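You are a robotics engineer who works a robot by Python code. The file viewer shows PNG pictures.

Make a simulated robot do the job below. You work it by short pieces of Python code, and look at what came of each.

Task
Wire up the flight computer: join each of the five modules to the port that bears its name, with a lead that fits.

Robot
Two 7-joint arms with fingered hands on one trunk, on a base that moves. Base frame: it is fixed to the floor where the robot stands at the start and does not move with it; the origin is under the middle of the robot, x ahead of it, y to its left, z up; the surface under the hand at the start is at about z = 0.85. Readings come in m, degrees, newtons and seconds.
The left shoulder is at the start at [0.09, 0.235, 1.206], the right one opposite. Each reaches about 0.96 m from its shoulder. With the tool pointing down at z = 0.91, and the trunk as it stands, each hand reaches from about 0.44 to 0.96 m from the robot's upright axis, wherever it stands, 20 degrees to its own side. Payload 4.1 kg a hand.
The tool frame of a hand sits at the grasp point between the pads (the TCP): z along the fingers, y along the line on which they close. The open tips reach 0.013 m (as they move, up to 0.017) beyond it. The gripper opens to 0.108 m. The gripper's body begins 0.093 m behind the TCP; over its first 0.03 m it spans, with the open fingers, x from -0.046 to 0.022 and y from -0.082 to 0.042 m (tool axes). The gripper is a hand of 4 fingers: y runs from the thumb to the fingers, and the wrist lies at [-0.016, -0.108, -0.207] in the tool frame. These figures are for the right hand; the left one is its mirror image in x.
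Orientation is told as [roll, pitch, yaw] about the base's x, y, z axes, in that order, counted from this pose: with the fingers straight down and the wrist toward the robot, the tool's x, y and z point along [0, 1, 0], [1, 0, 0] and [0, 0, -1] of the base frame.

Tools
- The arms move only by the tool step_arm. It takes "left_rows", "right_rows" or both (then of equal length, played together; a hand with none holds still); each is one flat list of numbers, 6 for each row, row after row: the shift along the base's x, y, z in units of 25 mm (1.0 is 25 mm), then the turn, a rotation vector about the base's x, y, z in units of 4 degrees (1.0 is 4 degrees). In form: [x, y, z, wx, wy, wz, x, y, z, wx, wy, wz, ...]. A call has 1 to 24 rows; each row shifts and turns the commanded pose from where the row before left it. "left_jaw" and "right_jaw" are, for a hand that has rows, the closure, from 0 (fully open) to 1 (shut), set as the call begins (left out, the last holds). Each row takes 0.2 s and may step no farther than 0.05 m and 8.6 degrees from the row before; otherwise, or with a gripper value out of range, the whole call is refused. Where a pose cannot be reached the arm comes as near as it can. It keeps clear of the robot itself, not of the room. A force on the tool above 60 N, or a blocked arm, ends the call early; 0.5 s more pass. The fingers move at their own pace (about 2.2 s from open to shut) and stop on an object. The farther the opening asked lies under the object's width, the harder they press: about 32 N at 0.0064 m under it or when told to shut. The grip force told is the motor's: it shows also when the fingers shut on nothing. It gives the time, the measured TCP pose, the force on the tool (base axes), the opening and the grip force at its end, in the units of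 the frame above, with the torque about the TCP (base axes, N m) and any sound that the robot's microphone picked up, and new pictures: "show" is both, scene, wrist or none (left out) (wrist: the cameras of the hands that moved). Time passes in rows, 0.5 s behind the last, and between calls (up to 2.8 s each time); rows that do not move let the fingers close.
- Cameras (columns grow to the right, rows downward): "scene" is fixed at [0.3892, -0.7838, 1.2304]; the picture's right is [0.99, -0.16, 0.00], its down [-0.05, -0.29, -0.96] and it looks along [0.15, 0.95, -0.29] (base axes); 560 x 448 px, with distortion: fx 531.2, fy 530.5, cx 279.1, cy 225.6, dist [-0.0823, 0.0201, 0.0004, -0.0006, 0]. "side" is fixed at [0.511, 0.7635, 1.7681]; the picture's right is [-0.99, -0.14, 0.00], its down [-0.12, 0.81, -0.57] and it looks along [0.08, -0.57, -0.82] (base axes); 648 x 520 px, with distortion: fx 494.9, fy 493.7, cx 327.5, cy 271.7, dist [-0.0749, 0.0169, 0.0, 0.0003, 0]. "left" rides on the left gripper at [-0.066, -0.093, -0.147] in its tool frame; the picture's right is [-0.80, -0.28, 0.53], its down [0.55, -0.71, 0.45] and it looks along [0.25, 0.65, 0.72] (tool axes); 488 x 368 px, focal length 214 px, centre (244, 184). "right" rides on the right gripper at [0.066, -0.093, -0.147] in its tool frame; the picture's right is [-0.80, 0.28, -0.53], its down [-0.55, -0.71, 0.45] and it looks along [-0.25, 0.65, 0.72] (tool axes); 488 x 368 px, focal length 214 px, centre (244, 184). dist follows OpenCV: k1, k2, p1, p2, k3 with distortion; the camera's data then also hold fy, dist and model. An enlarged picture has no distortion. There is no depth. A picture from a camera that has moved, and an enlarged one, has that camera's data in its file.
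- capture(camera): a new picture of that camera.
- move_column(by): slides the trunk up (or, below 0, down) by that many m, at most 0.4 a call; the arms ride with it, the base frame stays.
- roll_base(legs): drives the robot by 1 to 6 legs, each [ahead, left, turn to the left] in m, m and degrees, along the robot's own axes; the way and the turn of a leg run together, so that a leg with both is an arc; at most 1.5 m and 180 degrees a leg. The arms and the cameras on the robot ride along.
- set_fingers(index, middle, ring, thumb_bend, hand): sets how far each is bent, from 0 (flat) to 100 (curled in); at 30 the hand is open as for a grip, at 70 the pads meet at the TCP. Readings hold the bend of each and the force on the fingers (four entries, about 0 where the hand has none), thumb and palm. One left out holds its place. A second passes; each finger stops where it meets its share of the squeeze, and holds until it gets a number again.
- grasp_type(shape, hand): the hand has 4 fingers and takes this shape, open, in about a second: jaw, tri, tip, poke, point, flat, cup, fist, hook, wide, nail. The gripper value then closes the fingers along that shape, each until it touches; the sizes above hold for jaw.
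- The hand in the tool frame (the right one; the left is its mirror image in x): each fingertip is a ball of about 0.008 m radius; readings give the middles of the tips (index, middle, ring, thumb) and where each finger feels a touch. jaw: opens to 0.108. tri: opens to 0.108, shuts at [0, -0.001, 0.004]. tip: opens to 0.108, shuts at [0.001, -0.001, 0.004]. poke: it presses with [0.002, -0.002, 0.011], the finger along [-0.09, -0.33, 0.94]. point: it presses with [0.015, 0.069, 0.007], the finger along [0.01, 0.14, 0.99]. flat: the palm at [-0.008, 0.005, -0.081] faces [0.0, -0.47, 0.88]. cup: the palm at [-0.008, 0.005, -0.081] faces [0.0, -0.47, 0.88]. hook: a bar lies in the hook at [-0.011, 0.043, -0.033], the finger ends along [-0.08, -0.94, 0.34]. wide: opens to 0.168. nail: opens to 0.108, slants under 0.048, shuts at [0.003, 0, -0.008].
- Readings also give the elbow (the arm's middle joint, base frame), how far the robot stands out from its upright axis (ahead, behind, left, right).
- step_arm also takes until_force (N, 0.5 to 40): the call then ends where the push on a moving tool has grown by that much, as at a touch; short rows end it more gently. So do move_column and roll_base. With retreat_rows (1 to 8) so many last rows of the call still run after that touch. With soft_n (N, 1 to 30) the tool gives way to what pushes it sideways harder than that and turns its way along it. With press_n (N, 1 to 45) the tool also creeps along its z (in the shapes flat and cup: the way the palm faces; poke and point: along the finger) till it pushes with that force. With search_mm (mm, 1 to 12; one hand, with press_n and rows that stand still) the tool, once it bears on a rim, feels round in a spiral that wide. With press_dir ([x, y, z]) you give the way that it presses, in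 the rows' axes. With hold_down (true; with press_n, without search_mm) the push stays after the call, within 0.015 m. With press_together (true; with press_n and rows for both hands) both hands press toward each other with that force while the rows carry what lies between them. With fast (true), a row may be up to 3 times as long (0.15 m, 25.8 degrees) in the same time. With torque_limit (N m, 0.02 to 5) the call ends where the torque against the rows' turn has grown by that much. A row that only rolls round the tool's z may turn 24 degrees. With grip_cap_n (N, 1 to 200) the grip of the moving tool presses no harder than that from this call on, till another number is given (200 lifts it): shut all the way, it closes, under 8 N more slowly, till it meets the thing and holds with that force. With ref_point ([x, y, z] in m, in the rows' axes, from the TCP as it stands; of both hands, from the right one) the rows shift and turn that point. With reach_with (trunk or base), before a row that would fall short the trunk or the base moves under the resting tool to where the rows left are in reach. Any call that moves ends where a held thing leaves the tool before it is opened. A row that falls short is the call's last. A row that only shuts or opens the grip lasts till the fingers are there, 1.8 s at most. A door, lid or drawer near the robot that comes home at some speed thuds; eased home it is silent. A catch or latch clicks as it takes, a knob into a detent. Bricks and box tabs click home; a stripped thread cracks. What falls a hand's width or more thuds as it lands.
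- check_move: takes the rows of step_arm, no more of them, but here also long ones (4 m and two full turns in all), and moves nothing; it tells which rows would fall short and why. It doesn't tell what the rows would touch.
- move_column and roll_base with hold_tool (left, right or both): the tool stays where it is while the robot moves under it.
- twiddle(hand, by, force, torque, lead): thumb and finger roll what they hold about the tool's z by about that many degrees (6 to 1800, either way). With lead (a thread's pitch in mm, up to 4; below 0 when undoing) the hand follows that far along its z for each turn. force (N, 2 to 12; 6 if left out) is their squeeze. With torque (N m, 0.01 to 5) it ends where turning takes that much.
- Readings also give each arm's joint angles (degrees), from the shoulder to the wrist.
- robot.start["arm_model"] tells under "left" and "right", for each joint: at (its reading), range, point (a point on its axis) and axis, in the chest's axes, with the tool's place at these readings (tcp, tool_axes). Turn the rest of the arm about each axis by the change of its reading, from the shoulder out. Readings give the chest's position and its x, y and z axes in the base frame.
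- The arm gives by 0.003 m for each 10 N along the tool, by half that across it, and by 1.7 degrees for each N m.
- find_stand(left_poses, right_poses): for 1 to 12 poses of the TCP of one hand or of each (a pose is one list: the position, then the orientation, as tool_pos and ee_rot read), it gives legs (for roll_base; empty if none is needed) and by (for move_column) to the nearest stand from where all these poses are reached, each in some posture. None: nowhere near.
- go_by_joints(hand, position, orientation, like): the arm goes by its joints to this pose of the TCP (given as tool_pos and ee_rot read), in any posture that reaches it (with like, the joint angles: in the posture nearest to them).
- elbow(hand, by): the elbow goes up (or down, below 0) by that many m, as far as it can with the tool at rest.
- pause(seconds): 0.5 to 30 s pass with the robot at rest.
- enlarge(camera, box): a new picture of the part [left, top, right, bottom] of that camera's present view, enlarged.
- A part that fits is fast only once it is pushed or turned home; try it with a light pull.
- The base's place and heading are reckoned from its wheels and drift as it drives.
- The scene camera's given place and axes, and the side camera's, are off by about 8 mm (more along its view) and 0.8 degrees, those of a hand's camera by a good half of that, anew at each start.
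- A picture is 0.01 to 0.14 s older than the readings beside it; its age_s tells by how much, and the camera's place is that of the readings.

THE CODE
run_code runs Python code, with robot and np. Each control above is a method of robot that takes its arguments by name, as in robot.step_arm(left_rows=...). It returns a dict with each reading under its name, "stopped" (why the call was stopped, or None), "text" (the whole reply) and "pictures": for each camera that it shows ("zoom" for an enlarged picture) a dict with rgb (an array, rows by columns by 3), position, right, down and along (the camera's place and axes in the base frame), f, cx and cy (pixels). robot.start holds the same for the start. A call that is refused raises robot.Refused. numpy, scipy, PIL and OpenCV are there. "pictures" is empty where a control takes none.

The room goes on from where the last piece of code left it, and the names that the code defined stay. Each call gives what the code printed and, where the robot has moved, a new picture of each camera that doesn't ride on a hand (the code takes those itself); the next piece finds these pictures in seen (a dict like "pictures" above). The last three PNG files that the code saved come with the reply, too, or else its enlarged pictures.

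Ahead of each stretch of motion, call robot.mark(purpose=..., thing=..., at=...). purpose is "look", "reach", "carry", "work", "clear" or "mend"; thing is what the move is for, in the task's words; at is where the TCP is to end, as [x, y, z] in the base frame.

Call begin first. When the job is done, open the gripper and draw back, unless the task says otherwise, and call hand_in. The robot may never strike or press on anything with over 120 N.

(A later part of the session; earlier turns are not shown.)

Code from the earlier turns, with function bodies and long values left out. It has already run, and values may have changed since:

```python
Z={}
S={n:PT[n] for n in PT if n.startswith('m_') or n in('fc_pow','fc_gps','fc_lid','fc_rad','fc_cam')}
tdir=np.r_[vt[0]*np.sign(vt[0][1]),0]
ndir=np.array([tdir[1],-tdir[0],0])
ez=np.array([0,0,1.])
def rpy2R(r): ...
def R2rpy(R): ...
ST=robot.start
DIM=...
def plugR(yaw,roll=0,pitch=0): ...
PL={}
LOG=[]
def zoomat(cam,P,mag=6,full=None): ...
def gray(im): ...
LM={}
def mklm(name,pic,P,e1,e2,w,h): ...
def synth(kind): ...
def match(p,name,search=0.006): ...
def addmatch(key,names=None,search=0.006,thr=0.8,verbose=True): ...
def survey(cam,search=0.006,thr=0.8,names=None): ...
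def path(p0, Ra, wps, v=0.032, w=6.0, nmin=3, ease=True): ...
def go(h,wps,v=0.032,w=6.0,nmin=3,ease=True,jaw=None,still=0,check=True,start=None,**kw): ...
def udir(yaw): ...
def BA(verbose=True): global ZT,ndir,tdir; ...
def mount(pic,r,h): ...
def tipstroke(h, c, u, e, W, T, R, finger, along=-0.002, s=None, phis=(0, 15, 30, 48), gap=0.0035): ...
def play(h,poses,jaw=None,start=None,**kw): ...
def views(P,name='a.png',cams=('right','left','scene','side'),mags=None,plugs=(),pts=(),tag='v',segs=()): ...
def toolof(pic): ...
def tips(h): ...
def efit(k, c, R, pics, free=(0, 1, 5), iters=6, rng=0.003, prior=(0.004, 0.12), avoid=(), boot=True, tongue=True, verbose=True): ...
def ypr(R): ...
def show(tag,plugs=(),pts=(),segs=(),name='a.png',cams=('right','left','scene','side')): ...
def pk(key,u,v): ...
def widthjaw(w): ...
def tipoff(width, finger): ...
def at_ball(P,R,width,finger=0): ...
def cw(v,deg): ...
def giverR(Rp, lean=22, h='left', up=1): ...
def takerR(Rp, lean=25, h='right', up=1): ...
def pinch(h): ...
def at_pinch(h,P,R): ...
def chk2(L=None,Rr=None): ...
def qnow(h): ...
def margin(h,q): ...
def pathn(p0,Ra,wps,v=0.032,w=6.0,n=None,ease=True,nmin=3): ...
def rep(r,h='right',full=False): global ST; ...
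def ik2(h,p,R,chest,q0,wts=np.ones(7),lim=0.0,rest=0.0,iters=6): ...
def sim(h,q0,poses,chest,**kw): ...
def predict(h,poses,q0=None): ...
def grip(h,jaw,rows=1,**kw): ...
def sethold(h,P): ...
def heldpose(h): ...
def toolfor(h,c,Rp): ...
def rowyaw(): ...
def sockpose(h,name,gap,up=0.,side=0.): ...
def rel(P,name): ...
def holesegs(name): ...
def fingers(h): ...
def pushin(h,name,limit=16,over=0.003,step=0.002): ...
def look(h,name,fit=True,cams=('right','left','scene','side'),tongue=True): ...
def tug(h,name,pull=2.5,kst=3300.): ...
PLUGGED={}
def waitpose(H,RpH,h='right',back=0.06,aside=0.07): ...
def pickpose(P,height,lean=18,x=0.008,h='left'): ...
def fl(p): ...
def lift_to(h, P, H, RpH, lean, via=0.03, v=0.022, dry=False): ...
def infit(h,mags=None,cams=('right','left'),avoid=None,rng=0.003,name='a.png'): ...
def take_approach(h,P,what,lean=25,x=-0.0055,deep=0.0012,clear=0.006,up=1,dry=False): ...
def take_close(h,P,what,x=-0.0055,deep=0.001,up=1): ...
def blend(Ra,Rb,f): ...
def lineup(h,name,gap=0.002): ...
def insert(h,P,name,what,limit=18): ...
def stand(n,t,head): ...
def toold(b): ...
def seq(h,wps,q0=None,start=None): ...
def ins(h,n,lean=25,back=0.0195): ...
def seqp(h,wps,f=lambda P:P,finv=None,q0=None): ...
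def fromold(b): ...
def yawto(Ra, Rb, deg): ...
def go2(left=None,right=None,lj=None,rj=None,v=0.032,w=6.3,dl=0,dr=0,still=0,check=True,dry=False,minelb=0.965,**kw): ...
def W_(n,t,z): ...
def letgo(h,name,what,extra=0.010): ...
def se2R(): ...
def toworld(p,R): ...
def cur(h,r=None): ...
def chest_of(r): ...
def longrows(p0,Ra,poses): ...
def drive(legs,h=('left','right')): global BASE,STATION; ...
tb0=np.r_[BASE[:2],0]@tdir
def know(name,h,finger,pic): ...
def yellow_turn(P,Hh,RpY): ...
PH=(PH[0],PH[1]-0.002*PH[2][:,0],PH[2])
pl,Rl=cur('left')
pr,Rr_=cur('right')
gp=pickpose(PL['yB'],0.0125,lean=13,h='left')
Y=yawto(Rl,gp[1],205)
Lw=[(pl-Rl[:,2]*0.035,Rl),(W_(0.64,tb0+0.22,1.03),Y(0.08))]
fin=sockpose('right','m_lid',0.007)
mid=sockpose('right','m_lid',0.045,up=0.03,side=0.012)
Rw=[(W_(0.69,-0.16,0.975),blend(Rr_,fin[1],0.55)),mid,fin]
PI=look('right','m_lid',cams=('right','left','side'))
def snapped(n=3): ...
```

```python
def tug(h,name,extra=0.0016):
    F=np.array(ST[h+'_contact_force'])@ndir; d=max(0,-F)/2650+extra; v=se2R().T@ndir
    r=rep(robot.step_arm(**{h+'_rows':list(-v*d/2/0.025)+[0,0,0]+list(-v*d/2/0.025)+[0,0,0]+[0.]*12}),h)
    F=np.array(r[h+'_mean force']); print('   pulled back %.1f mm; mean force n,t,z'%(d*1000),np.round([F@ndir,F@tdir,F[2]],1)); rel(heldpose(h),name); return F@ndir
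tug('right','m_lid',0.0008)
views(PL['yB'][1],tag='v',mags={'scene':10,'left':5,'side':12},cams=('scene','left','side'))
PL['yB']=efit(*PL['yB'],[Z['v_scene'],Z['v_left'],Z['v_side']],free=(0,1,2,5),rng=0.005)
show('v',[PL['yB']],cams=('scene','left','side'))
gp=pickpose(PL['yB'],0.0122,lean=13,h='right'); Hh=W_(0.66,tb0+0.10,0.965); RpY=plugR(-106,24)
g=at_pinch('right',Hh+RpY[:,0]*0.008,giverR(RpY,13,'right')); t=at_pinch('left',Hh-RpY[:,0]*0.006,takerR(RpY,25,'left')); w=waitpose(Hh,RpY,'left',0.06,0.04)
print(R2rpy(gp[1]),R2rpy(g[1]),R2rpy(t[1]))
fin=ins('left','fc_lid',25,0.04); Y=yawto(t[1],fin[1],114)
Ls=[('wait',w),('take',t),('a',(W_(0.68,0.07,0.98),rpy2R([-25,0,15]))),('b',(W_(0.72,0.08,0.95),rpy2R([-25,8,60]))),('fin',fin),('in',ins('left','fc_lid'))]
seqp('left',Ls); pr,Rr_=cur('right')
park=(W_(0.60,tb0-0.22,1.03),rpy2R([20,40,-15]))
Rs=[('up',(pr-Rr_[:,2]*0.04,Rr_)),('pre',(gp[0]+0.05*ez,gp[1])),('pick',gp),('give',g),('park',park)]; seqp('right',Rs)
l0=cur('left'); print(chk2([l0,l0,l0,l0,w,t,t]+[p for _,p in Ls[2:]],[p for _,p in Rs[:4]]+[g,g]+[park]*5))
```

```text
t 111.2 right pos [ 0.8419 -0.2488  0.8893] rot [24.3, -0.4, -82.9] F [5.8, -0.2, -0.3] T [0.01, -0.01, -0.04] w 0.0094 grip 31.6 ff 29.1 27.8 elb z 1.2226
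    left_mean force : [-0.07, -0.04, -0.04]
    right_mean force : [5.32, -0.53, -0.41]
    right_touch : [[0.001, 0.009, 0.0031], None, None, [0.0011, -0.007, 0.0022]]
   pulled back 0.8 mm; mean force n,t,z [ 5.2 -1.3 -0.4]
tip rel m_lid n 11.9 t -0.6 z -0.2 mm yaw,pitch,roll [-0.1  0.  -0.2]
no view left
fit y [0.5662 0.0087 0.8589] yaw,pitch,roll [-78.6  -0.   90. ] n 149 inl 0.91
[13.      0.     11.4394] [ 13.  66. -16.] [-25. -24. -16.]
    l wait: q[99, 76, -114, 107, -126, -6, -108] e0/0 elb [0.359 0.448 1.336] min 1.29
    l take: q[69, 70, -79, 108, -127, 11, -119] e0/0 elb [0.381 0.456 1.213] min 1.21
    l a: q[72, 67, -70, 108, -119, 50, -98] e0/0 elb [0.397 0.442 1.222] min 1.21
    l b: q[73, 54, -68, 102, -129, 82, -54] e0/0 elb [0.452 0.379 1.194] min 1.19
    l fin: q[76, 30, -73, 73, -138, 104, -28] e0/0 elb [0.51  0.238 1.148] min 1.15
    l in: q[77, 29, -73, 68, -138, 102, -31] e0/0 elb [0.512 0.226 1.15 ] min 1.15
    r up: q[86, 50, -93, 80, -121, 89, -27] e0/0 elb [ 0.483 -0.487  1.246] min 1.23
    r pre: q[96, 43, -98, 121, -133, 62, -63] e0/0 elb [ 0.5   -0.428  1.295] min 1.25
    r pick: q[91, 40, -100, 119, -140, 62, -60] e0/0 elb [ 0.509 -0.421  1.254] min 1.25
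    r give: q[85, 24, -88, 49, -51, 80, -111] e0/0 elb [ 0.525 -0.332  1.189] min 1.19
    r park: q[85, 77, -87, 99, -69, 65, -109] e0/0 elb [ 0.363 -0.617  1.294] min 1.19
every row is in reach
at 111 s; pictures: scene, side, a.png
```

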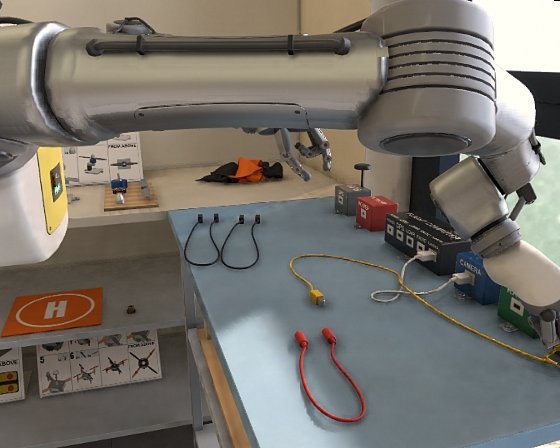

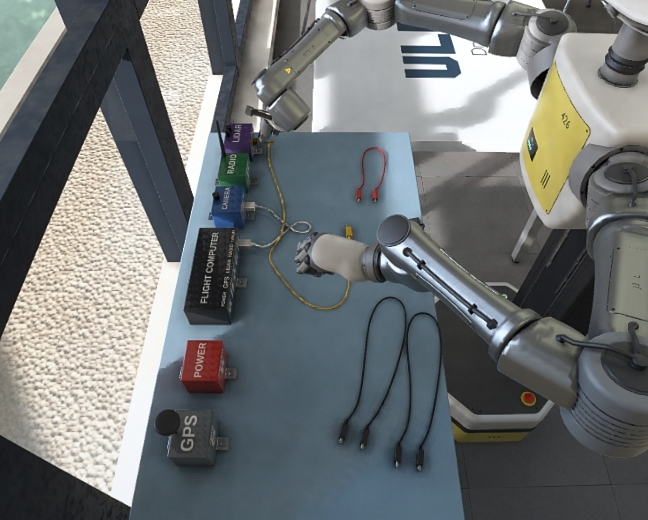

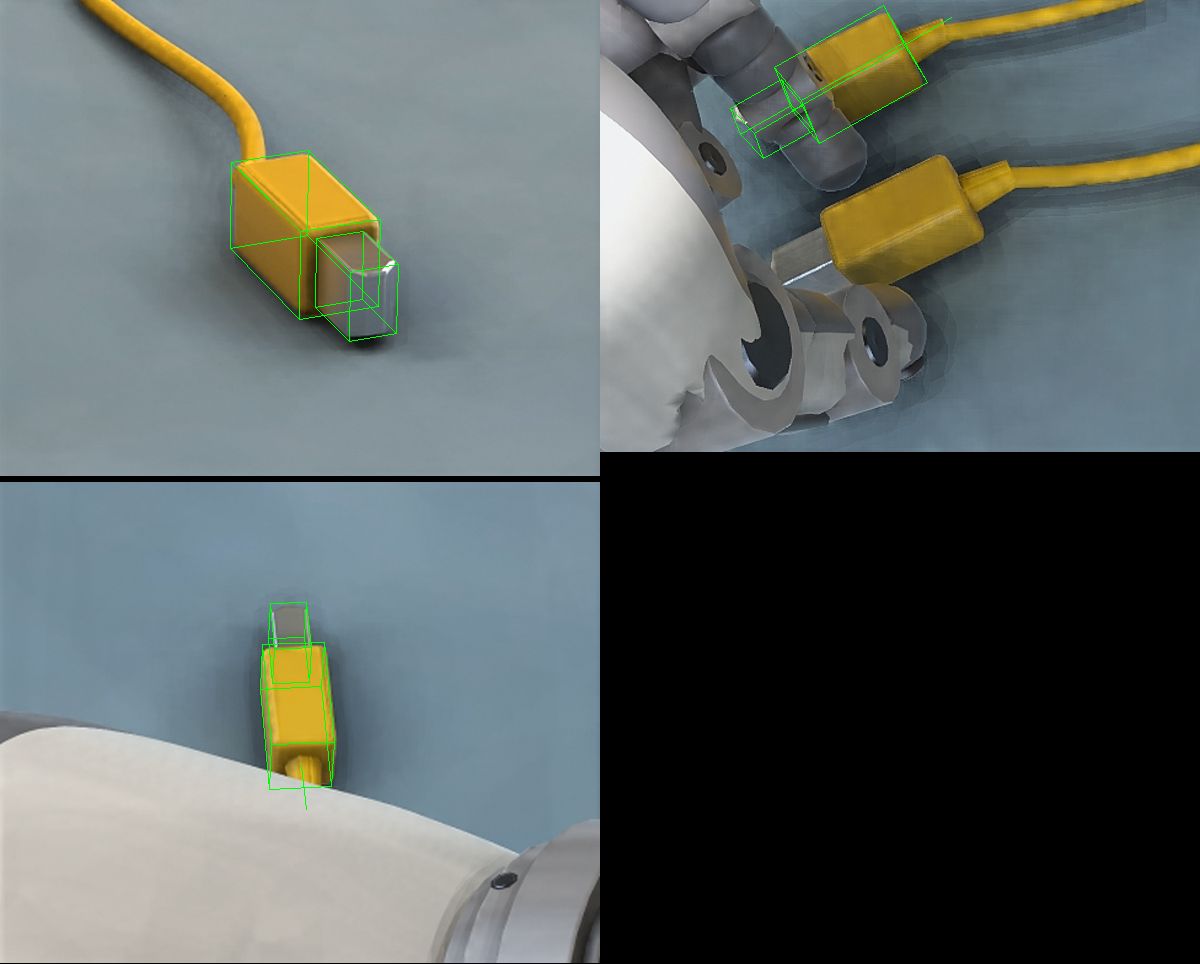

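```python
_views=views
def views(P,name='a.png',cams=('right','left','scene','side'),mags=None,plugs=(),pts=(),tag='v',segs=()):
    for c in('right','left','scene','side'): Z.pop(tag+'_'+c,None)
    _views(P,name,cams,mags,plugs,pts,tag,segs)
def pics(tag,cams=('right','left','scene','side')): return [Z[tag+'_'+c] for c in cams if tag+'_'+c in Z]
PL['yB']=efit(*PL['yB'],[Z['v_scene'],Z['v_side']],free=(0,1,2,5),rng=0.002)
def pickat(P,above,lean,h,x=0.008):
    k,c,Rp=P; up=1 if Rp[2,1]>0 else -1; return at_pinch(h,c+Rp[:,0]*x+above*ez,giverR(Rp,lean,h,up))
gp=pickat(PL['yB'],0.0045,13,'right'); pr,Rr_=cur('right')
Rw=[(pr-Rr_[:,2]*0.035,Rr_),(W_(0.64,-0.16,0.96),blend(Rr_,gp[1],0.75)),(gp[0]+0.03*ez,gp[1]),gp]
go2(None,Rw,v=[0.016,0.033,0.028,0.011],dry=True)
letgo('right','m_lid','yellow lead, first plug',extra=0.011); LM.pop('m_lid')
robot.mark(purpose='reach',thing='yellow lead (LIDAR), second plug',at=fl(gp[0]))
go2(None,Rw,v=[0.016,0.033,0.028,0.011])
def pickcheck(h,P,cams,mags=None):
    views(P[1],tag='v',mags={h:3.5,('left' if h=='right' else 'right'):6,'scene':10,'side':10,**(mags or {})},cams=cams)
    P=efit(*P,pics('v'),avoid=fingers(h),free=(0,1,2,5),rng=0.002,prior=(0.002,0.06))
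    b=(tips(h)[[0,3]]-P[1])@P[2]*1000; print(h,'balls in plug frame',np.round(b,1).tolist(),'middle',np.round(b.mean(0),1))
    show('v',[P],pts=list(tips(h)[[0,3]]),cams=cams); return P
P=pickcheck('right',PL['yB'],('right','side','scene'))
views(S['m_lid']-0.015*ndir,tag='j',mags={'left':8,'side':12},cams=('left','side'),plugs=[PLUGGED['m_lid']],name='b.png')
```

```text
fit y [0.566  0.0089 0.8591] yaw,pitch,roll [-78.1   0.   90. ] n 106 inl 0.96
   predict right 23 [  90.   40.  -99.  119. -140.   63.  -62.] elb 1.226 err 0.0 margin 23
t 113.1 right pos [ 0.8418 -0.2489  0.8893] rot [24.3, -0.4, -82.9] F [-0.2, -0.3, 0.9] T [0.01, -0.02, 0.01] w 0.0254 grip 0.2 ff 0.1 0.0 elb z 1.2226
    left_mean force : [-0.03, 0.02, 0.03]
    right_mean force : [0.82, -0.07, 0.01]
   predict right 23 [  90.   40.  -99.  119. -140.   63.  -62.] elb 1.227 err 0.0 margin 23
t 118.2 right pos [0.5661 0.0027 0.8681] rot [12.9, 0.2, 12.3] F [0.7, -0.7, 0.3] T [-0.02, -0.02, -0.02] w 0.0252 grip 0.1 ff 0.0 0.1 elb z 1.2492
   err right [-1.6  1.1  0.7] deg [-0.18 -0.11  0.18] q [89.4, 40.4, -98.3, 119.7, -140.1, 63.8, -62.4]
fit y [0.566  0.0091 0.8591] yaw,pitch,roll [-78.   0.  90.] n 150 inl 0.98
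right balls in plug frame [[5.7, 5.0, -19.3], [7.6, 5.3, 21.6]] middle [6.6 5.2 1.1]
at 118 s; pictures: scene, side, a.png, b.png
```

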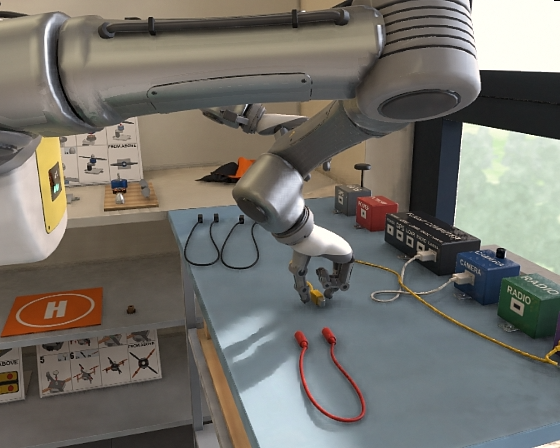

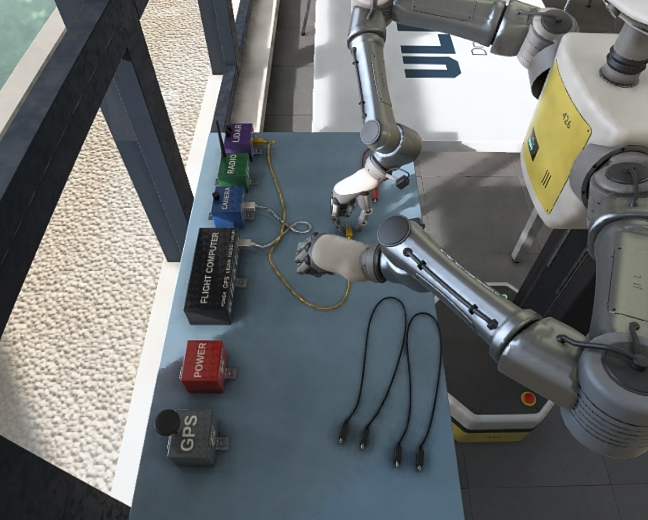

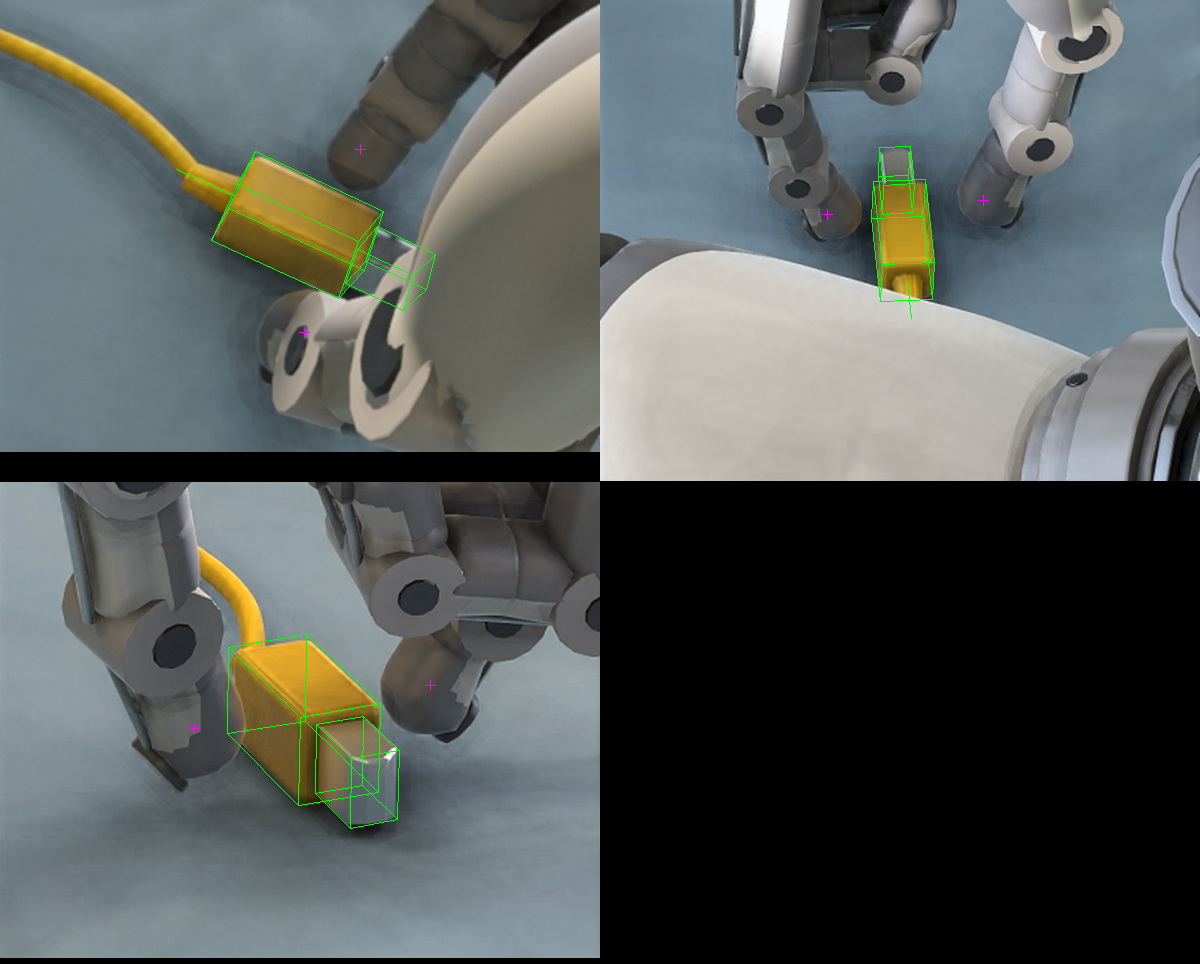

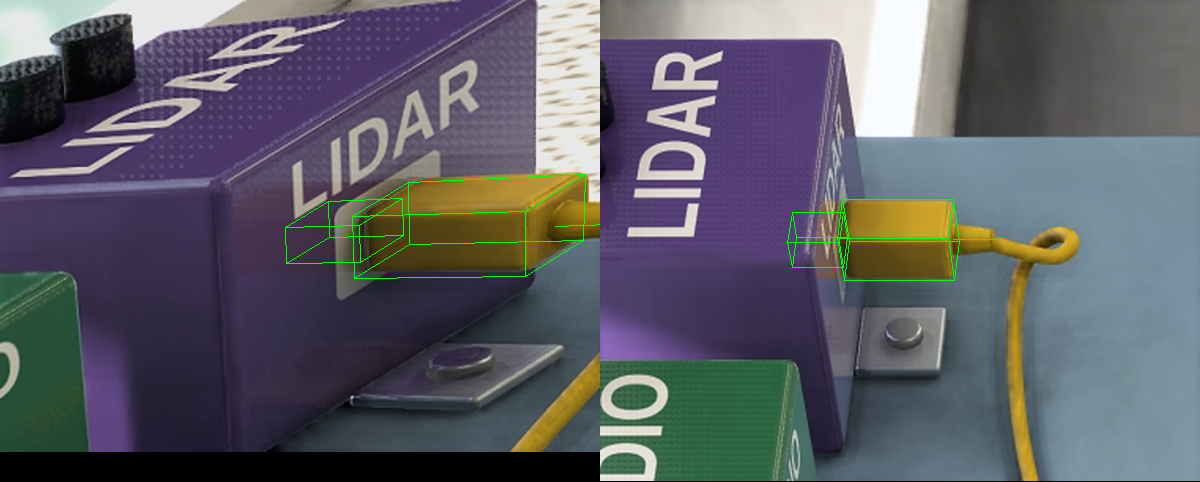

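```python
def pinch_on(h,P,target):
    m=(tips(h)[[0,3]].mean(0)-P[1])@P[2]; d=se2R().T@P[2]@(np.array(target)-m)
    if np.linalg.norm(d)>0.0011: r=rep(robot.step_arm(**{h+'_rows':list(d/0.025)+[0.]*3+[0.]*24,h+'_jaw':1.0}),h)
    else: r=grip(h,1.0)
    T_=DIM[P[0]]['T']; assert T_-0.0085<r[h+'_width']<T_+0.001 and r[h+'_finger_force']>10
    return r
pinch_on('right',P,[0.008,0.0038,0])
Hh=W_(0.66,tb0+0.10,0.965); RpY=plugR(-101,24)
robot.mark(purpose='carry',thing='yellow lead (LIDAR), second plug: lift it for the other hand',at=fl(Hh))
lift_to('right',P,Hh,RpY,13,v=[0.016,0.028])
PH=infit('right')
```

```text
t 119.7 right pos [0.5689 0.0039 0.8663] rot [12.9, 0.2, 12.3] F [-0.1, 0.2, -0.2] T [0.02, 0.0, -0.02] w 0.006 grip 32.1 ff 30.2 30.1 elb z 1.2488
    left_mean force : [0.01, -0.22, 0.08]
    right_mean force : [-0.2, -0.4, 0.0]
    right_touch : [[0.0012, 0.0056, 0.0045], None, None, [0.0019, -0.0082, 0.0025]]
held right [ 5.9 -0.8  9.3] [-90.   12.8  90. ]
   predict right 15 [  86.   20.  -89.   42.  -50.   85. -118.] elb 1.188 err 0.0 margin 24
t 123.2 right pos [0.6552 0.1133 0.9667] rot [13.2, 66.4, -10.8] F [0.6, 0.4, 0.1] T [0.0, 0.0, -0.03] w 0.0063 grip 32.1 ff 29.4 29.4 elb z 1.1825
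    right_touch : [[0.0011, 0.006, 0.0034], None, None, [0.0007, -0.0079, 0.0027]]
   err right [ 1.2 -1.9 -1.7] deg [ 0.2  -0.08 -0.22] q [84.7, 21.6, -86.7, 43.9, -52.6, 84.6, -116.8]
fit y [0.6503 0.1196 0.9652] yaw,pitch,roll [-99.   -2.6  19.6] n 74 inl 0.93
right balls in plug frame [[6.8, 4.1, -11.6], [7.0, 4.6, 10.9]]
held right [ 6.6 -2.7  9. ] [-86.8  13.9  84.8]
at 123 s; pictures: scene, side, a.png
```

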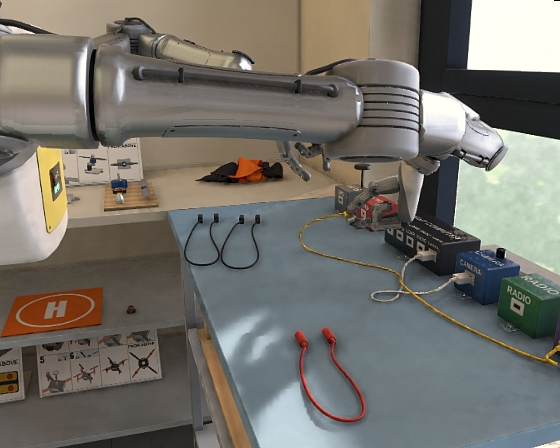

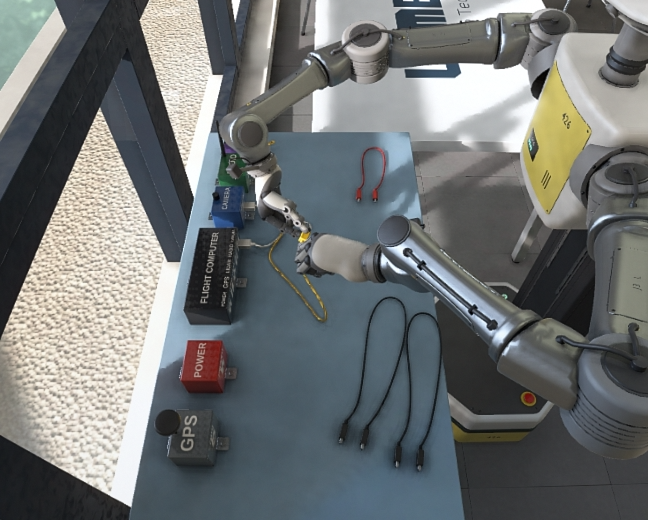

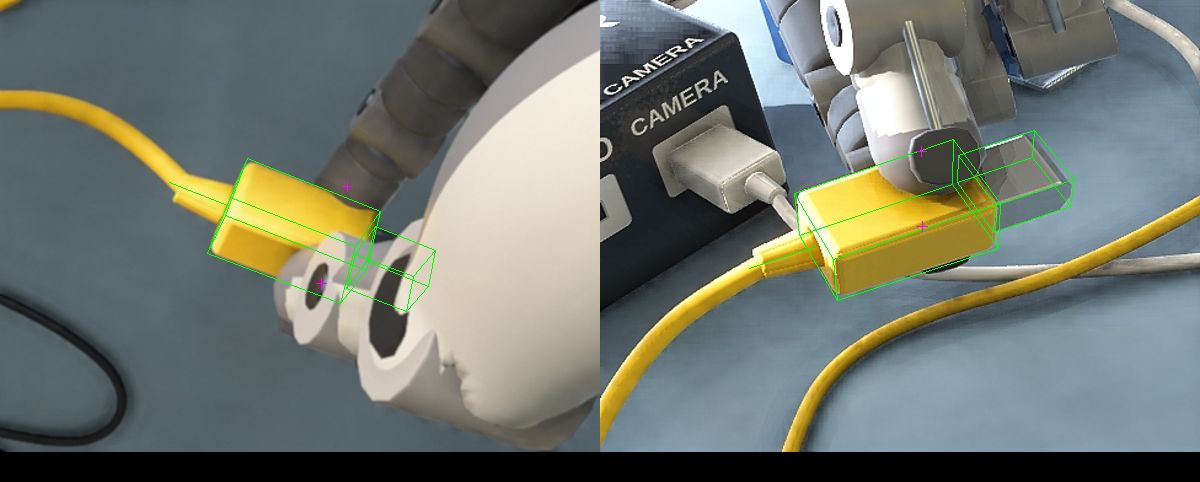

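```python
PH=take_approach('left',PH,'yellow lead (LIDAR), second plug',x=-0.0062)
```

```text
predict left 9 [  76.   68.  -82.  114. -141.   26.  -98.] elb 1.238 err 0.0 margin 17
t 125.5 left pos [0.6522 0.1318 0.9665] rot [-22.3, -19.5, -9.7] F [-0.6, 0.0, 0.3] T [-0.05, 0.0, 0.0] w 0.0259 grip 0.0 ff 0.0 0.0 elb z 1.2396
    right_touch : [[0.0017, 0.0059, 0.004], None, None, [0.0015, -0.0085, 0.0037]]
   err left [ 1.5  2.5 -0.3] deg [-0.    0.18 -0.12] q [75.5, 68.6, -81.9, 114.4, -141.6, 25.6, -97.2]
fit y [0.6504 0.121  0.965 ] yaw,pitch,roll [-99.9  -4.   19.3] n 52 inl 0.85
left balls in plug frame [[-6.8, 23.0, -3.1], [-8.2, -20.4, -1.4]] middle [-7.5  1.3 -2.2]
at 125 s; pictures: scene, side, a.png
```

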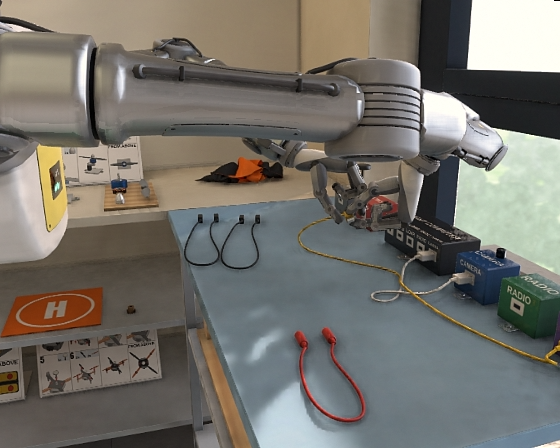

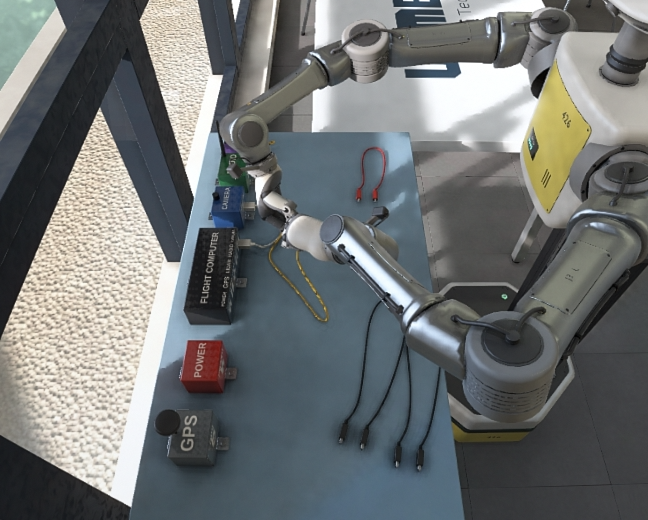

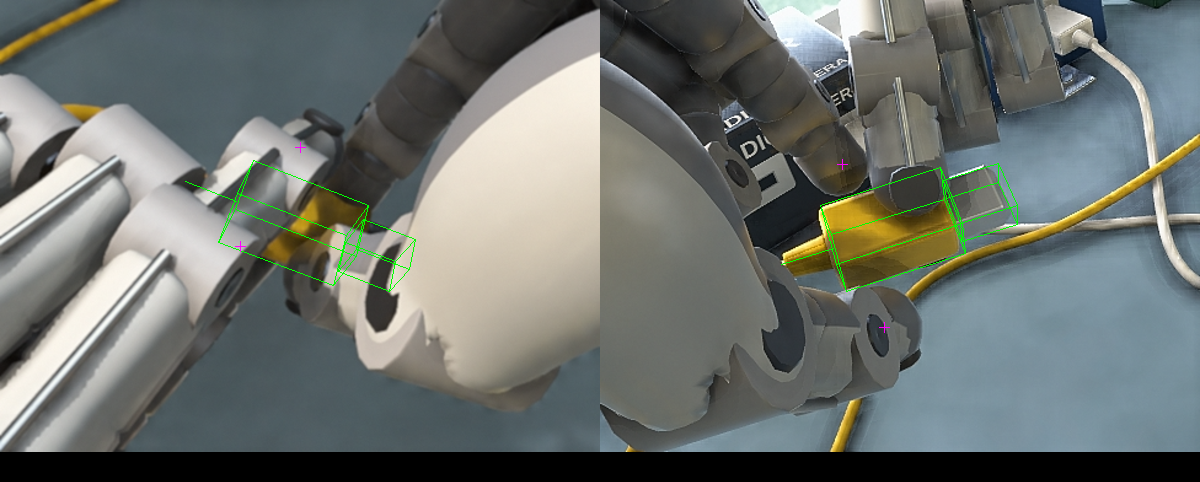

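```python
take_close('left',PH,'yellow lead (LIDAR), second plug',x=-0.0065)
pl,Rl=cur('left'); pr,Rr_=cur('right')
Rw=[(pr-Rr_[:,2]*0.035,Rr_),(W_(0.62,tb0-0.20,1.03),rpy2R([22,52,-14]))]
fin=sockpose('left','fc_lid',0.007); mid=sockpose('left','fc_lid',0.04,up=0.025)
Lw=[(W_(0.68,0.07,0.975),rpy2R([-24,0,18])),(W_(0.71,0.075,0.95),rpy2R([-24,6,62])),mid,fin]
robot.mark(purpose='carry',thing='yellow lead, second plug, to the LIDAR port of the flight computer',at=fl(sockpose('left','fc_lid',-0.013)[0]))
go2(Lw,Rw,v=dict(right=[0.018,0.035],left=[0.03,0.03,0.028,0.012]),dl=3,w=7)
survey('left',search=0.004,thr=0.88); BA(1)
def look(h,name,cams=('right','left','scene','side'),tongue=True,use=None):
    P=heldpose(h); o='left' if h=='right' else 'right'
    views(S[name]-0.015*ndir,tag='j',mags={h:4,o:8,'scene':11,'side':12},cams=cams,name='b.png')
    P=efit(*P,pics('j',use or cams),free=range(6),avoid=fingers(h),iters=7,rng=0.002,prior=(0.002,0.05),tongue=tongue); rel(P,name)
    show('j',[P],segs=holesegs(name),cams=cams); return P
PI=look('left','fc_lid')
```

```text
t 127.2 left pos [0.6494 0.1309 0.9672] rot [-22.3, -19.5, -9.7] F [-0.4, -0.9, 0.0] T [0.03, -0.01, 0.01] w 0.0091 grip 32.4 ff 30.1 30.4 elb z 1.237
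    left_mean force : [0.47, -0.43, 0.19]
    left_touch : [[-0.0011, 0.0082, 0.0041], None, None, [-0.0004, -0.0082, 0.0032]]
    right_mean force : [-0.25, 0.1, 0.36]
    right_touch : [[0.0016, 0.0067, 0.0043], None, None, [0.0011, -0.0085, 0.0026]]
held left [-4.2  0.1  5.8] [-91.3 -26.2  -0.7]
t 128.7 right pos [0.6552 0.1131 0.9665] rot [13.2, 66.3, -10.8] F [-0.5, 0.2, 0.8] T [0.03, -0.03, 0.0] w 0.0301 grip 0.0 ff 0.0 0.1 elb z 1.187
    left_mean force : [-0.53, -0.33, 0.09]
    left_touch : [[-0.0015, 0.0092, 0.0043], None, None, [-0.0017, -0.0064, 0.003]]
    right_mean force : [0.13, 0.19, 0.57]
   predict left 24 [  80.   30.  -82.   71. -131.  100.  -22.] elb 1.176 err 0.0 margin 10
   predict right 24 [  80.   70.  -83.   87.  -61.   73. -114.] elb 1.185 err 0.0 margin 26
t 134.7 left pos [0.7569 0.1837 0.8871] rot [-25.7, -0.5, 100.2] F [-0.8, 1.0, 0.3] T [0.0, -0.02, 0.01] w 0.0093 grip 31.8 ff 29.4 29.4 elb z 1.1873
t 134.7 right pos [ 0.6533 -0.178   1.0336] rot [21.7, 52.5, -13.8] F [1.3, 0.9, -0.2] T [0.0, 0.0, 0.0] w 0.029 grip 0.1 ff 0.0 0.0 elb z 1.2613
    left_touch : [[-0.0009, 0.0083, 0.0041], None, None, [-0.0009, -0.0071, 0.0034]]
   err left [0.3 0.8 0.3] deg [0.28 0.44 0.15] q [83.0, 30.7, -85.1, 72.4, -126.8, 99.0, -21.0]
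   err right [-2.2  1.1  3. ] deg [0.03 0.32 0.22] q [80.6, 70.4, -81.7, 87.8, -60.1, 74.5, -113.2]
left survey t_gps:0.96 t_pow:0.95 t_f1:0.98 t_f2:0.96 t_p1:0.97 t_p3:0.98
BA ZS [0.8534 0.8856 0.9156] sdz 0.0003 rms 0.38 row 8.48 fc_lid [0.7974 0.1841 0.8857]
fit y [0.7636 0.1807 0.8875] yaw,pitch,roll [ 8.8 -0.6  0.3] n 121 inl 0.94
tip rel fc_lid n -7.0 t 1.7 z 1.6 mm yaw,pitch,roll [ 0.3 -0.6  0.3]
at 135 s; pictures: scene, side, b.png, a.png
```

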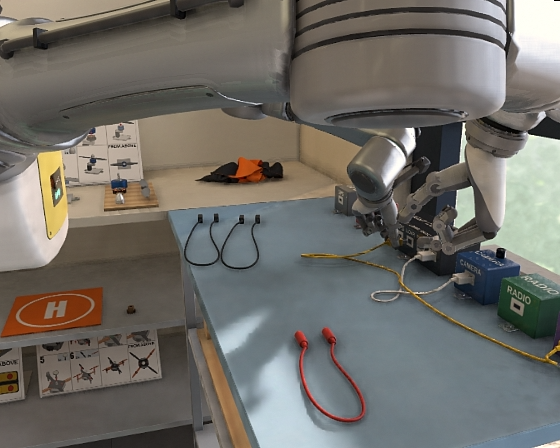

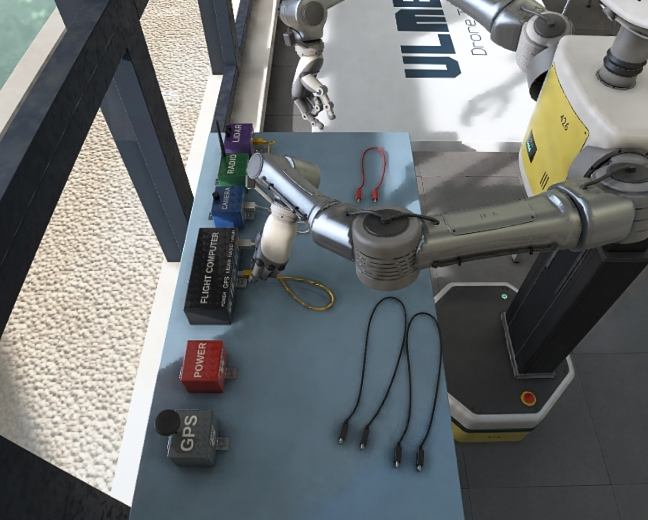

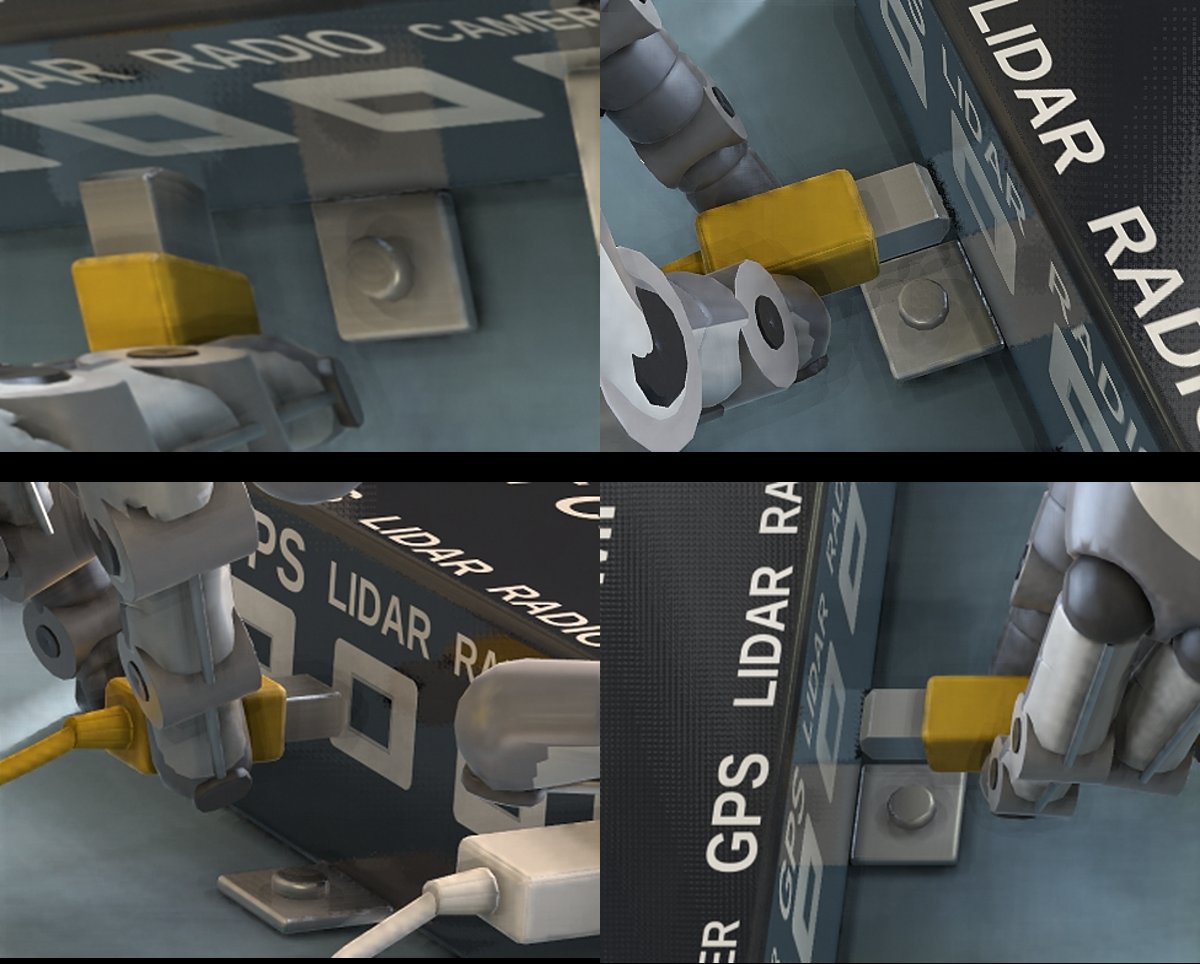

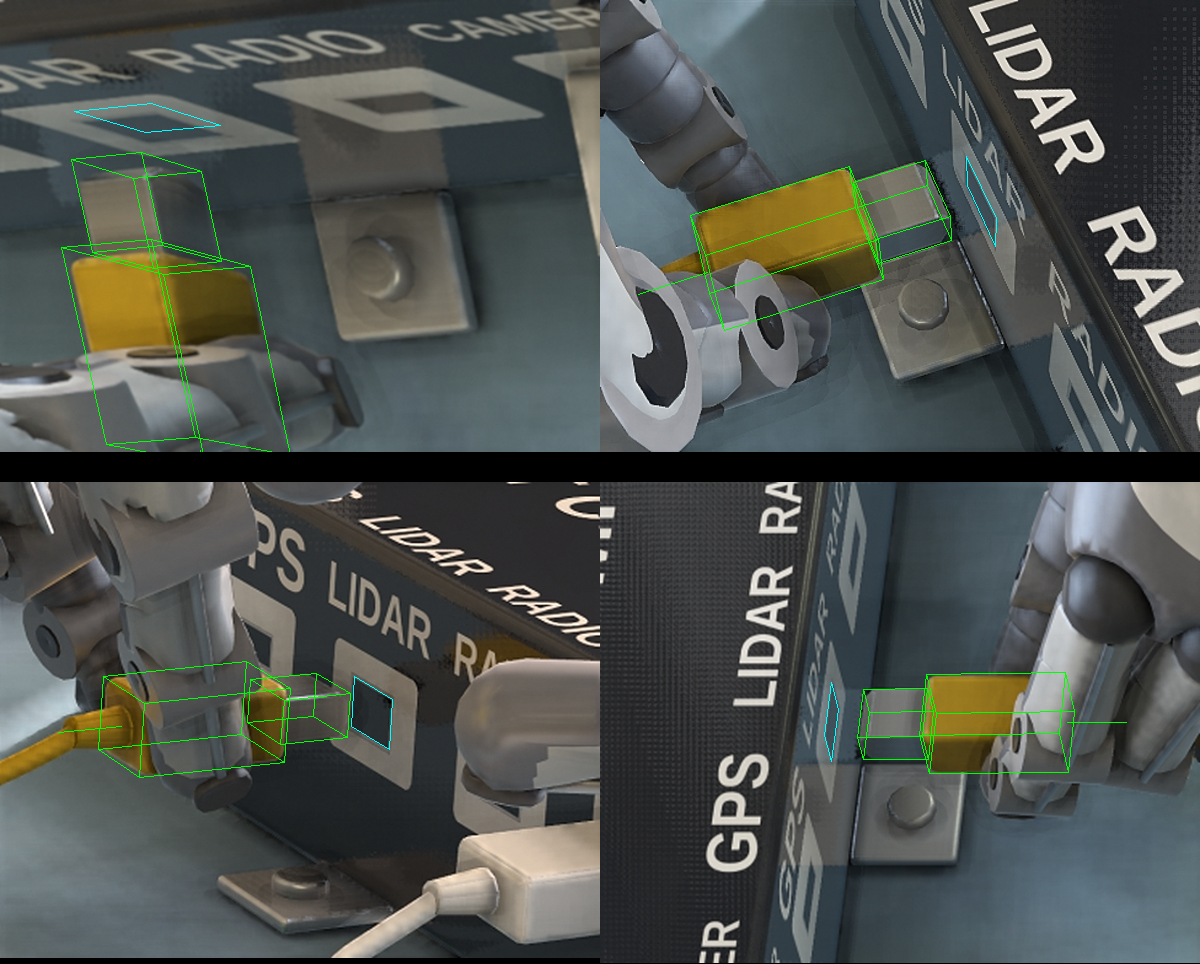

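```python
PI=efit(*PI,pics('j',('left','scene','side')),free=range(6),avoid=fingers('left'),iters=5,rng=0.0012,prior=(0.002,0.05))
r=insert('left',PI,'fc_lid','yellow lead, second plug, LIDAR port')
if snapped(2):
    robot.mark(purpose='work',thing='yellow lead: light pull on the second plug',at=fl(cur('left')[0])); tug('left','fc_lid')
P=look('left','fc_lid',cams=('left','scene','side'),tongue=False)
```

```text
fit y [0.7636 0.1807 0.8876] yaw,pitch,roll [ 8.9 -0.5  0.5] n 97 inl 0.99
held left [-4.7  0.9  4.1] [-91.  -26.3  -0.3]
tip rel fc_lid n -7.0 t 1.8 z 1.7 mm yaw,pitch,roll [ 0.5 -0.5  0.5]
tip rel fc_lid n -7.0 t 1.8 z 1.7 mm yaw,pitch,roll [ 0.5 -0.5  0.5]
t 135.6 left pos [0.7609 0.1804 0.8868] rot [-26.4, 0.1, 99.7] F [-0.5, 0.3, -0.2] T [0.0, 0.0, -0.02] w 0.0093 grip 31.9 ff 29.3 29.4 elb z 1.1869
    left_touch : [[-0.0009, 0.0083, 0.004], None, None, [-0.0001, -0.0069, 0.0024]]
tip rel fc_lid n -3.5 t -1.8 z -1.0 mm yaw,pitch,roll [-0.1  0.2 -0.1]
tip rel fc_lid n -3.5 t -1.8 z -1.0 mm yaw,pitch,roll [-0.1  0.2 -0.1]
t 138.1 left pos [0.7779 0.1843 0.8867] rot [-26.0, 0.2, 99.6] F [-11.2, -2.4, -2.3] T [-0.01, 0.02, 0.0] w 0.0094 grip 32.0 ff 28.0 29.2 elb z 1.1851
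    left_touch : [[0.0, 0.0088, 0.005], None, None, [0.0005, -0.0073, 0.0032]]
    heard : snap
   force n,t,z [-11.4  -0.7  -2.3]
tip rel fc_lid n 12.9 t 0.0 z 0.1 mm yaw,pitch,roll [-0.1 -0.3 -0.1]
t 139.4 left pos [0.7771 0.1842 0.8862] rot [-26.4, 0.3, 99.6] F [5.1, -1.7, -1.2] T [0.02, 0.01, -0.04] w 0.0093 grip 31.6 ff 27.7 29.7 elb z 1.1834
    left_mean force : [3.9, -0.87, -0.23]
    left_touch : [[-0.0012, 0.0089, 0.0037], None, None, [-0.0017, -0.0074, 0.0035]]
    right_mean force : [0.28, 0.08, -0.08]
   pulled back 5.9 mm; mean force n,t,z [ 3.7 -1.4 -0.2]
tip rel fc_lid n 11.4 t -0.0 z -0.7 mm yaw,pitch,roll [-0.2  0.1 -0.2]
fit y [0.7834 0.1819 0.8855] yaw,pitch,roll [ 7.7 -2.  -0.6] n 71 inl 0.92
tip rel fc_lid n 12.8 t -0.5 z -1.1 mm yaw,pitch,roll [-0.8 -2.  -0.6]
at 139 s; pictures: scene, side, b.png, a.png
```

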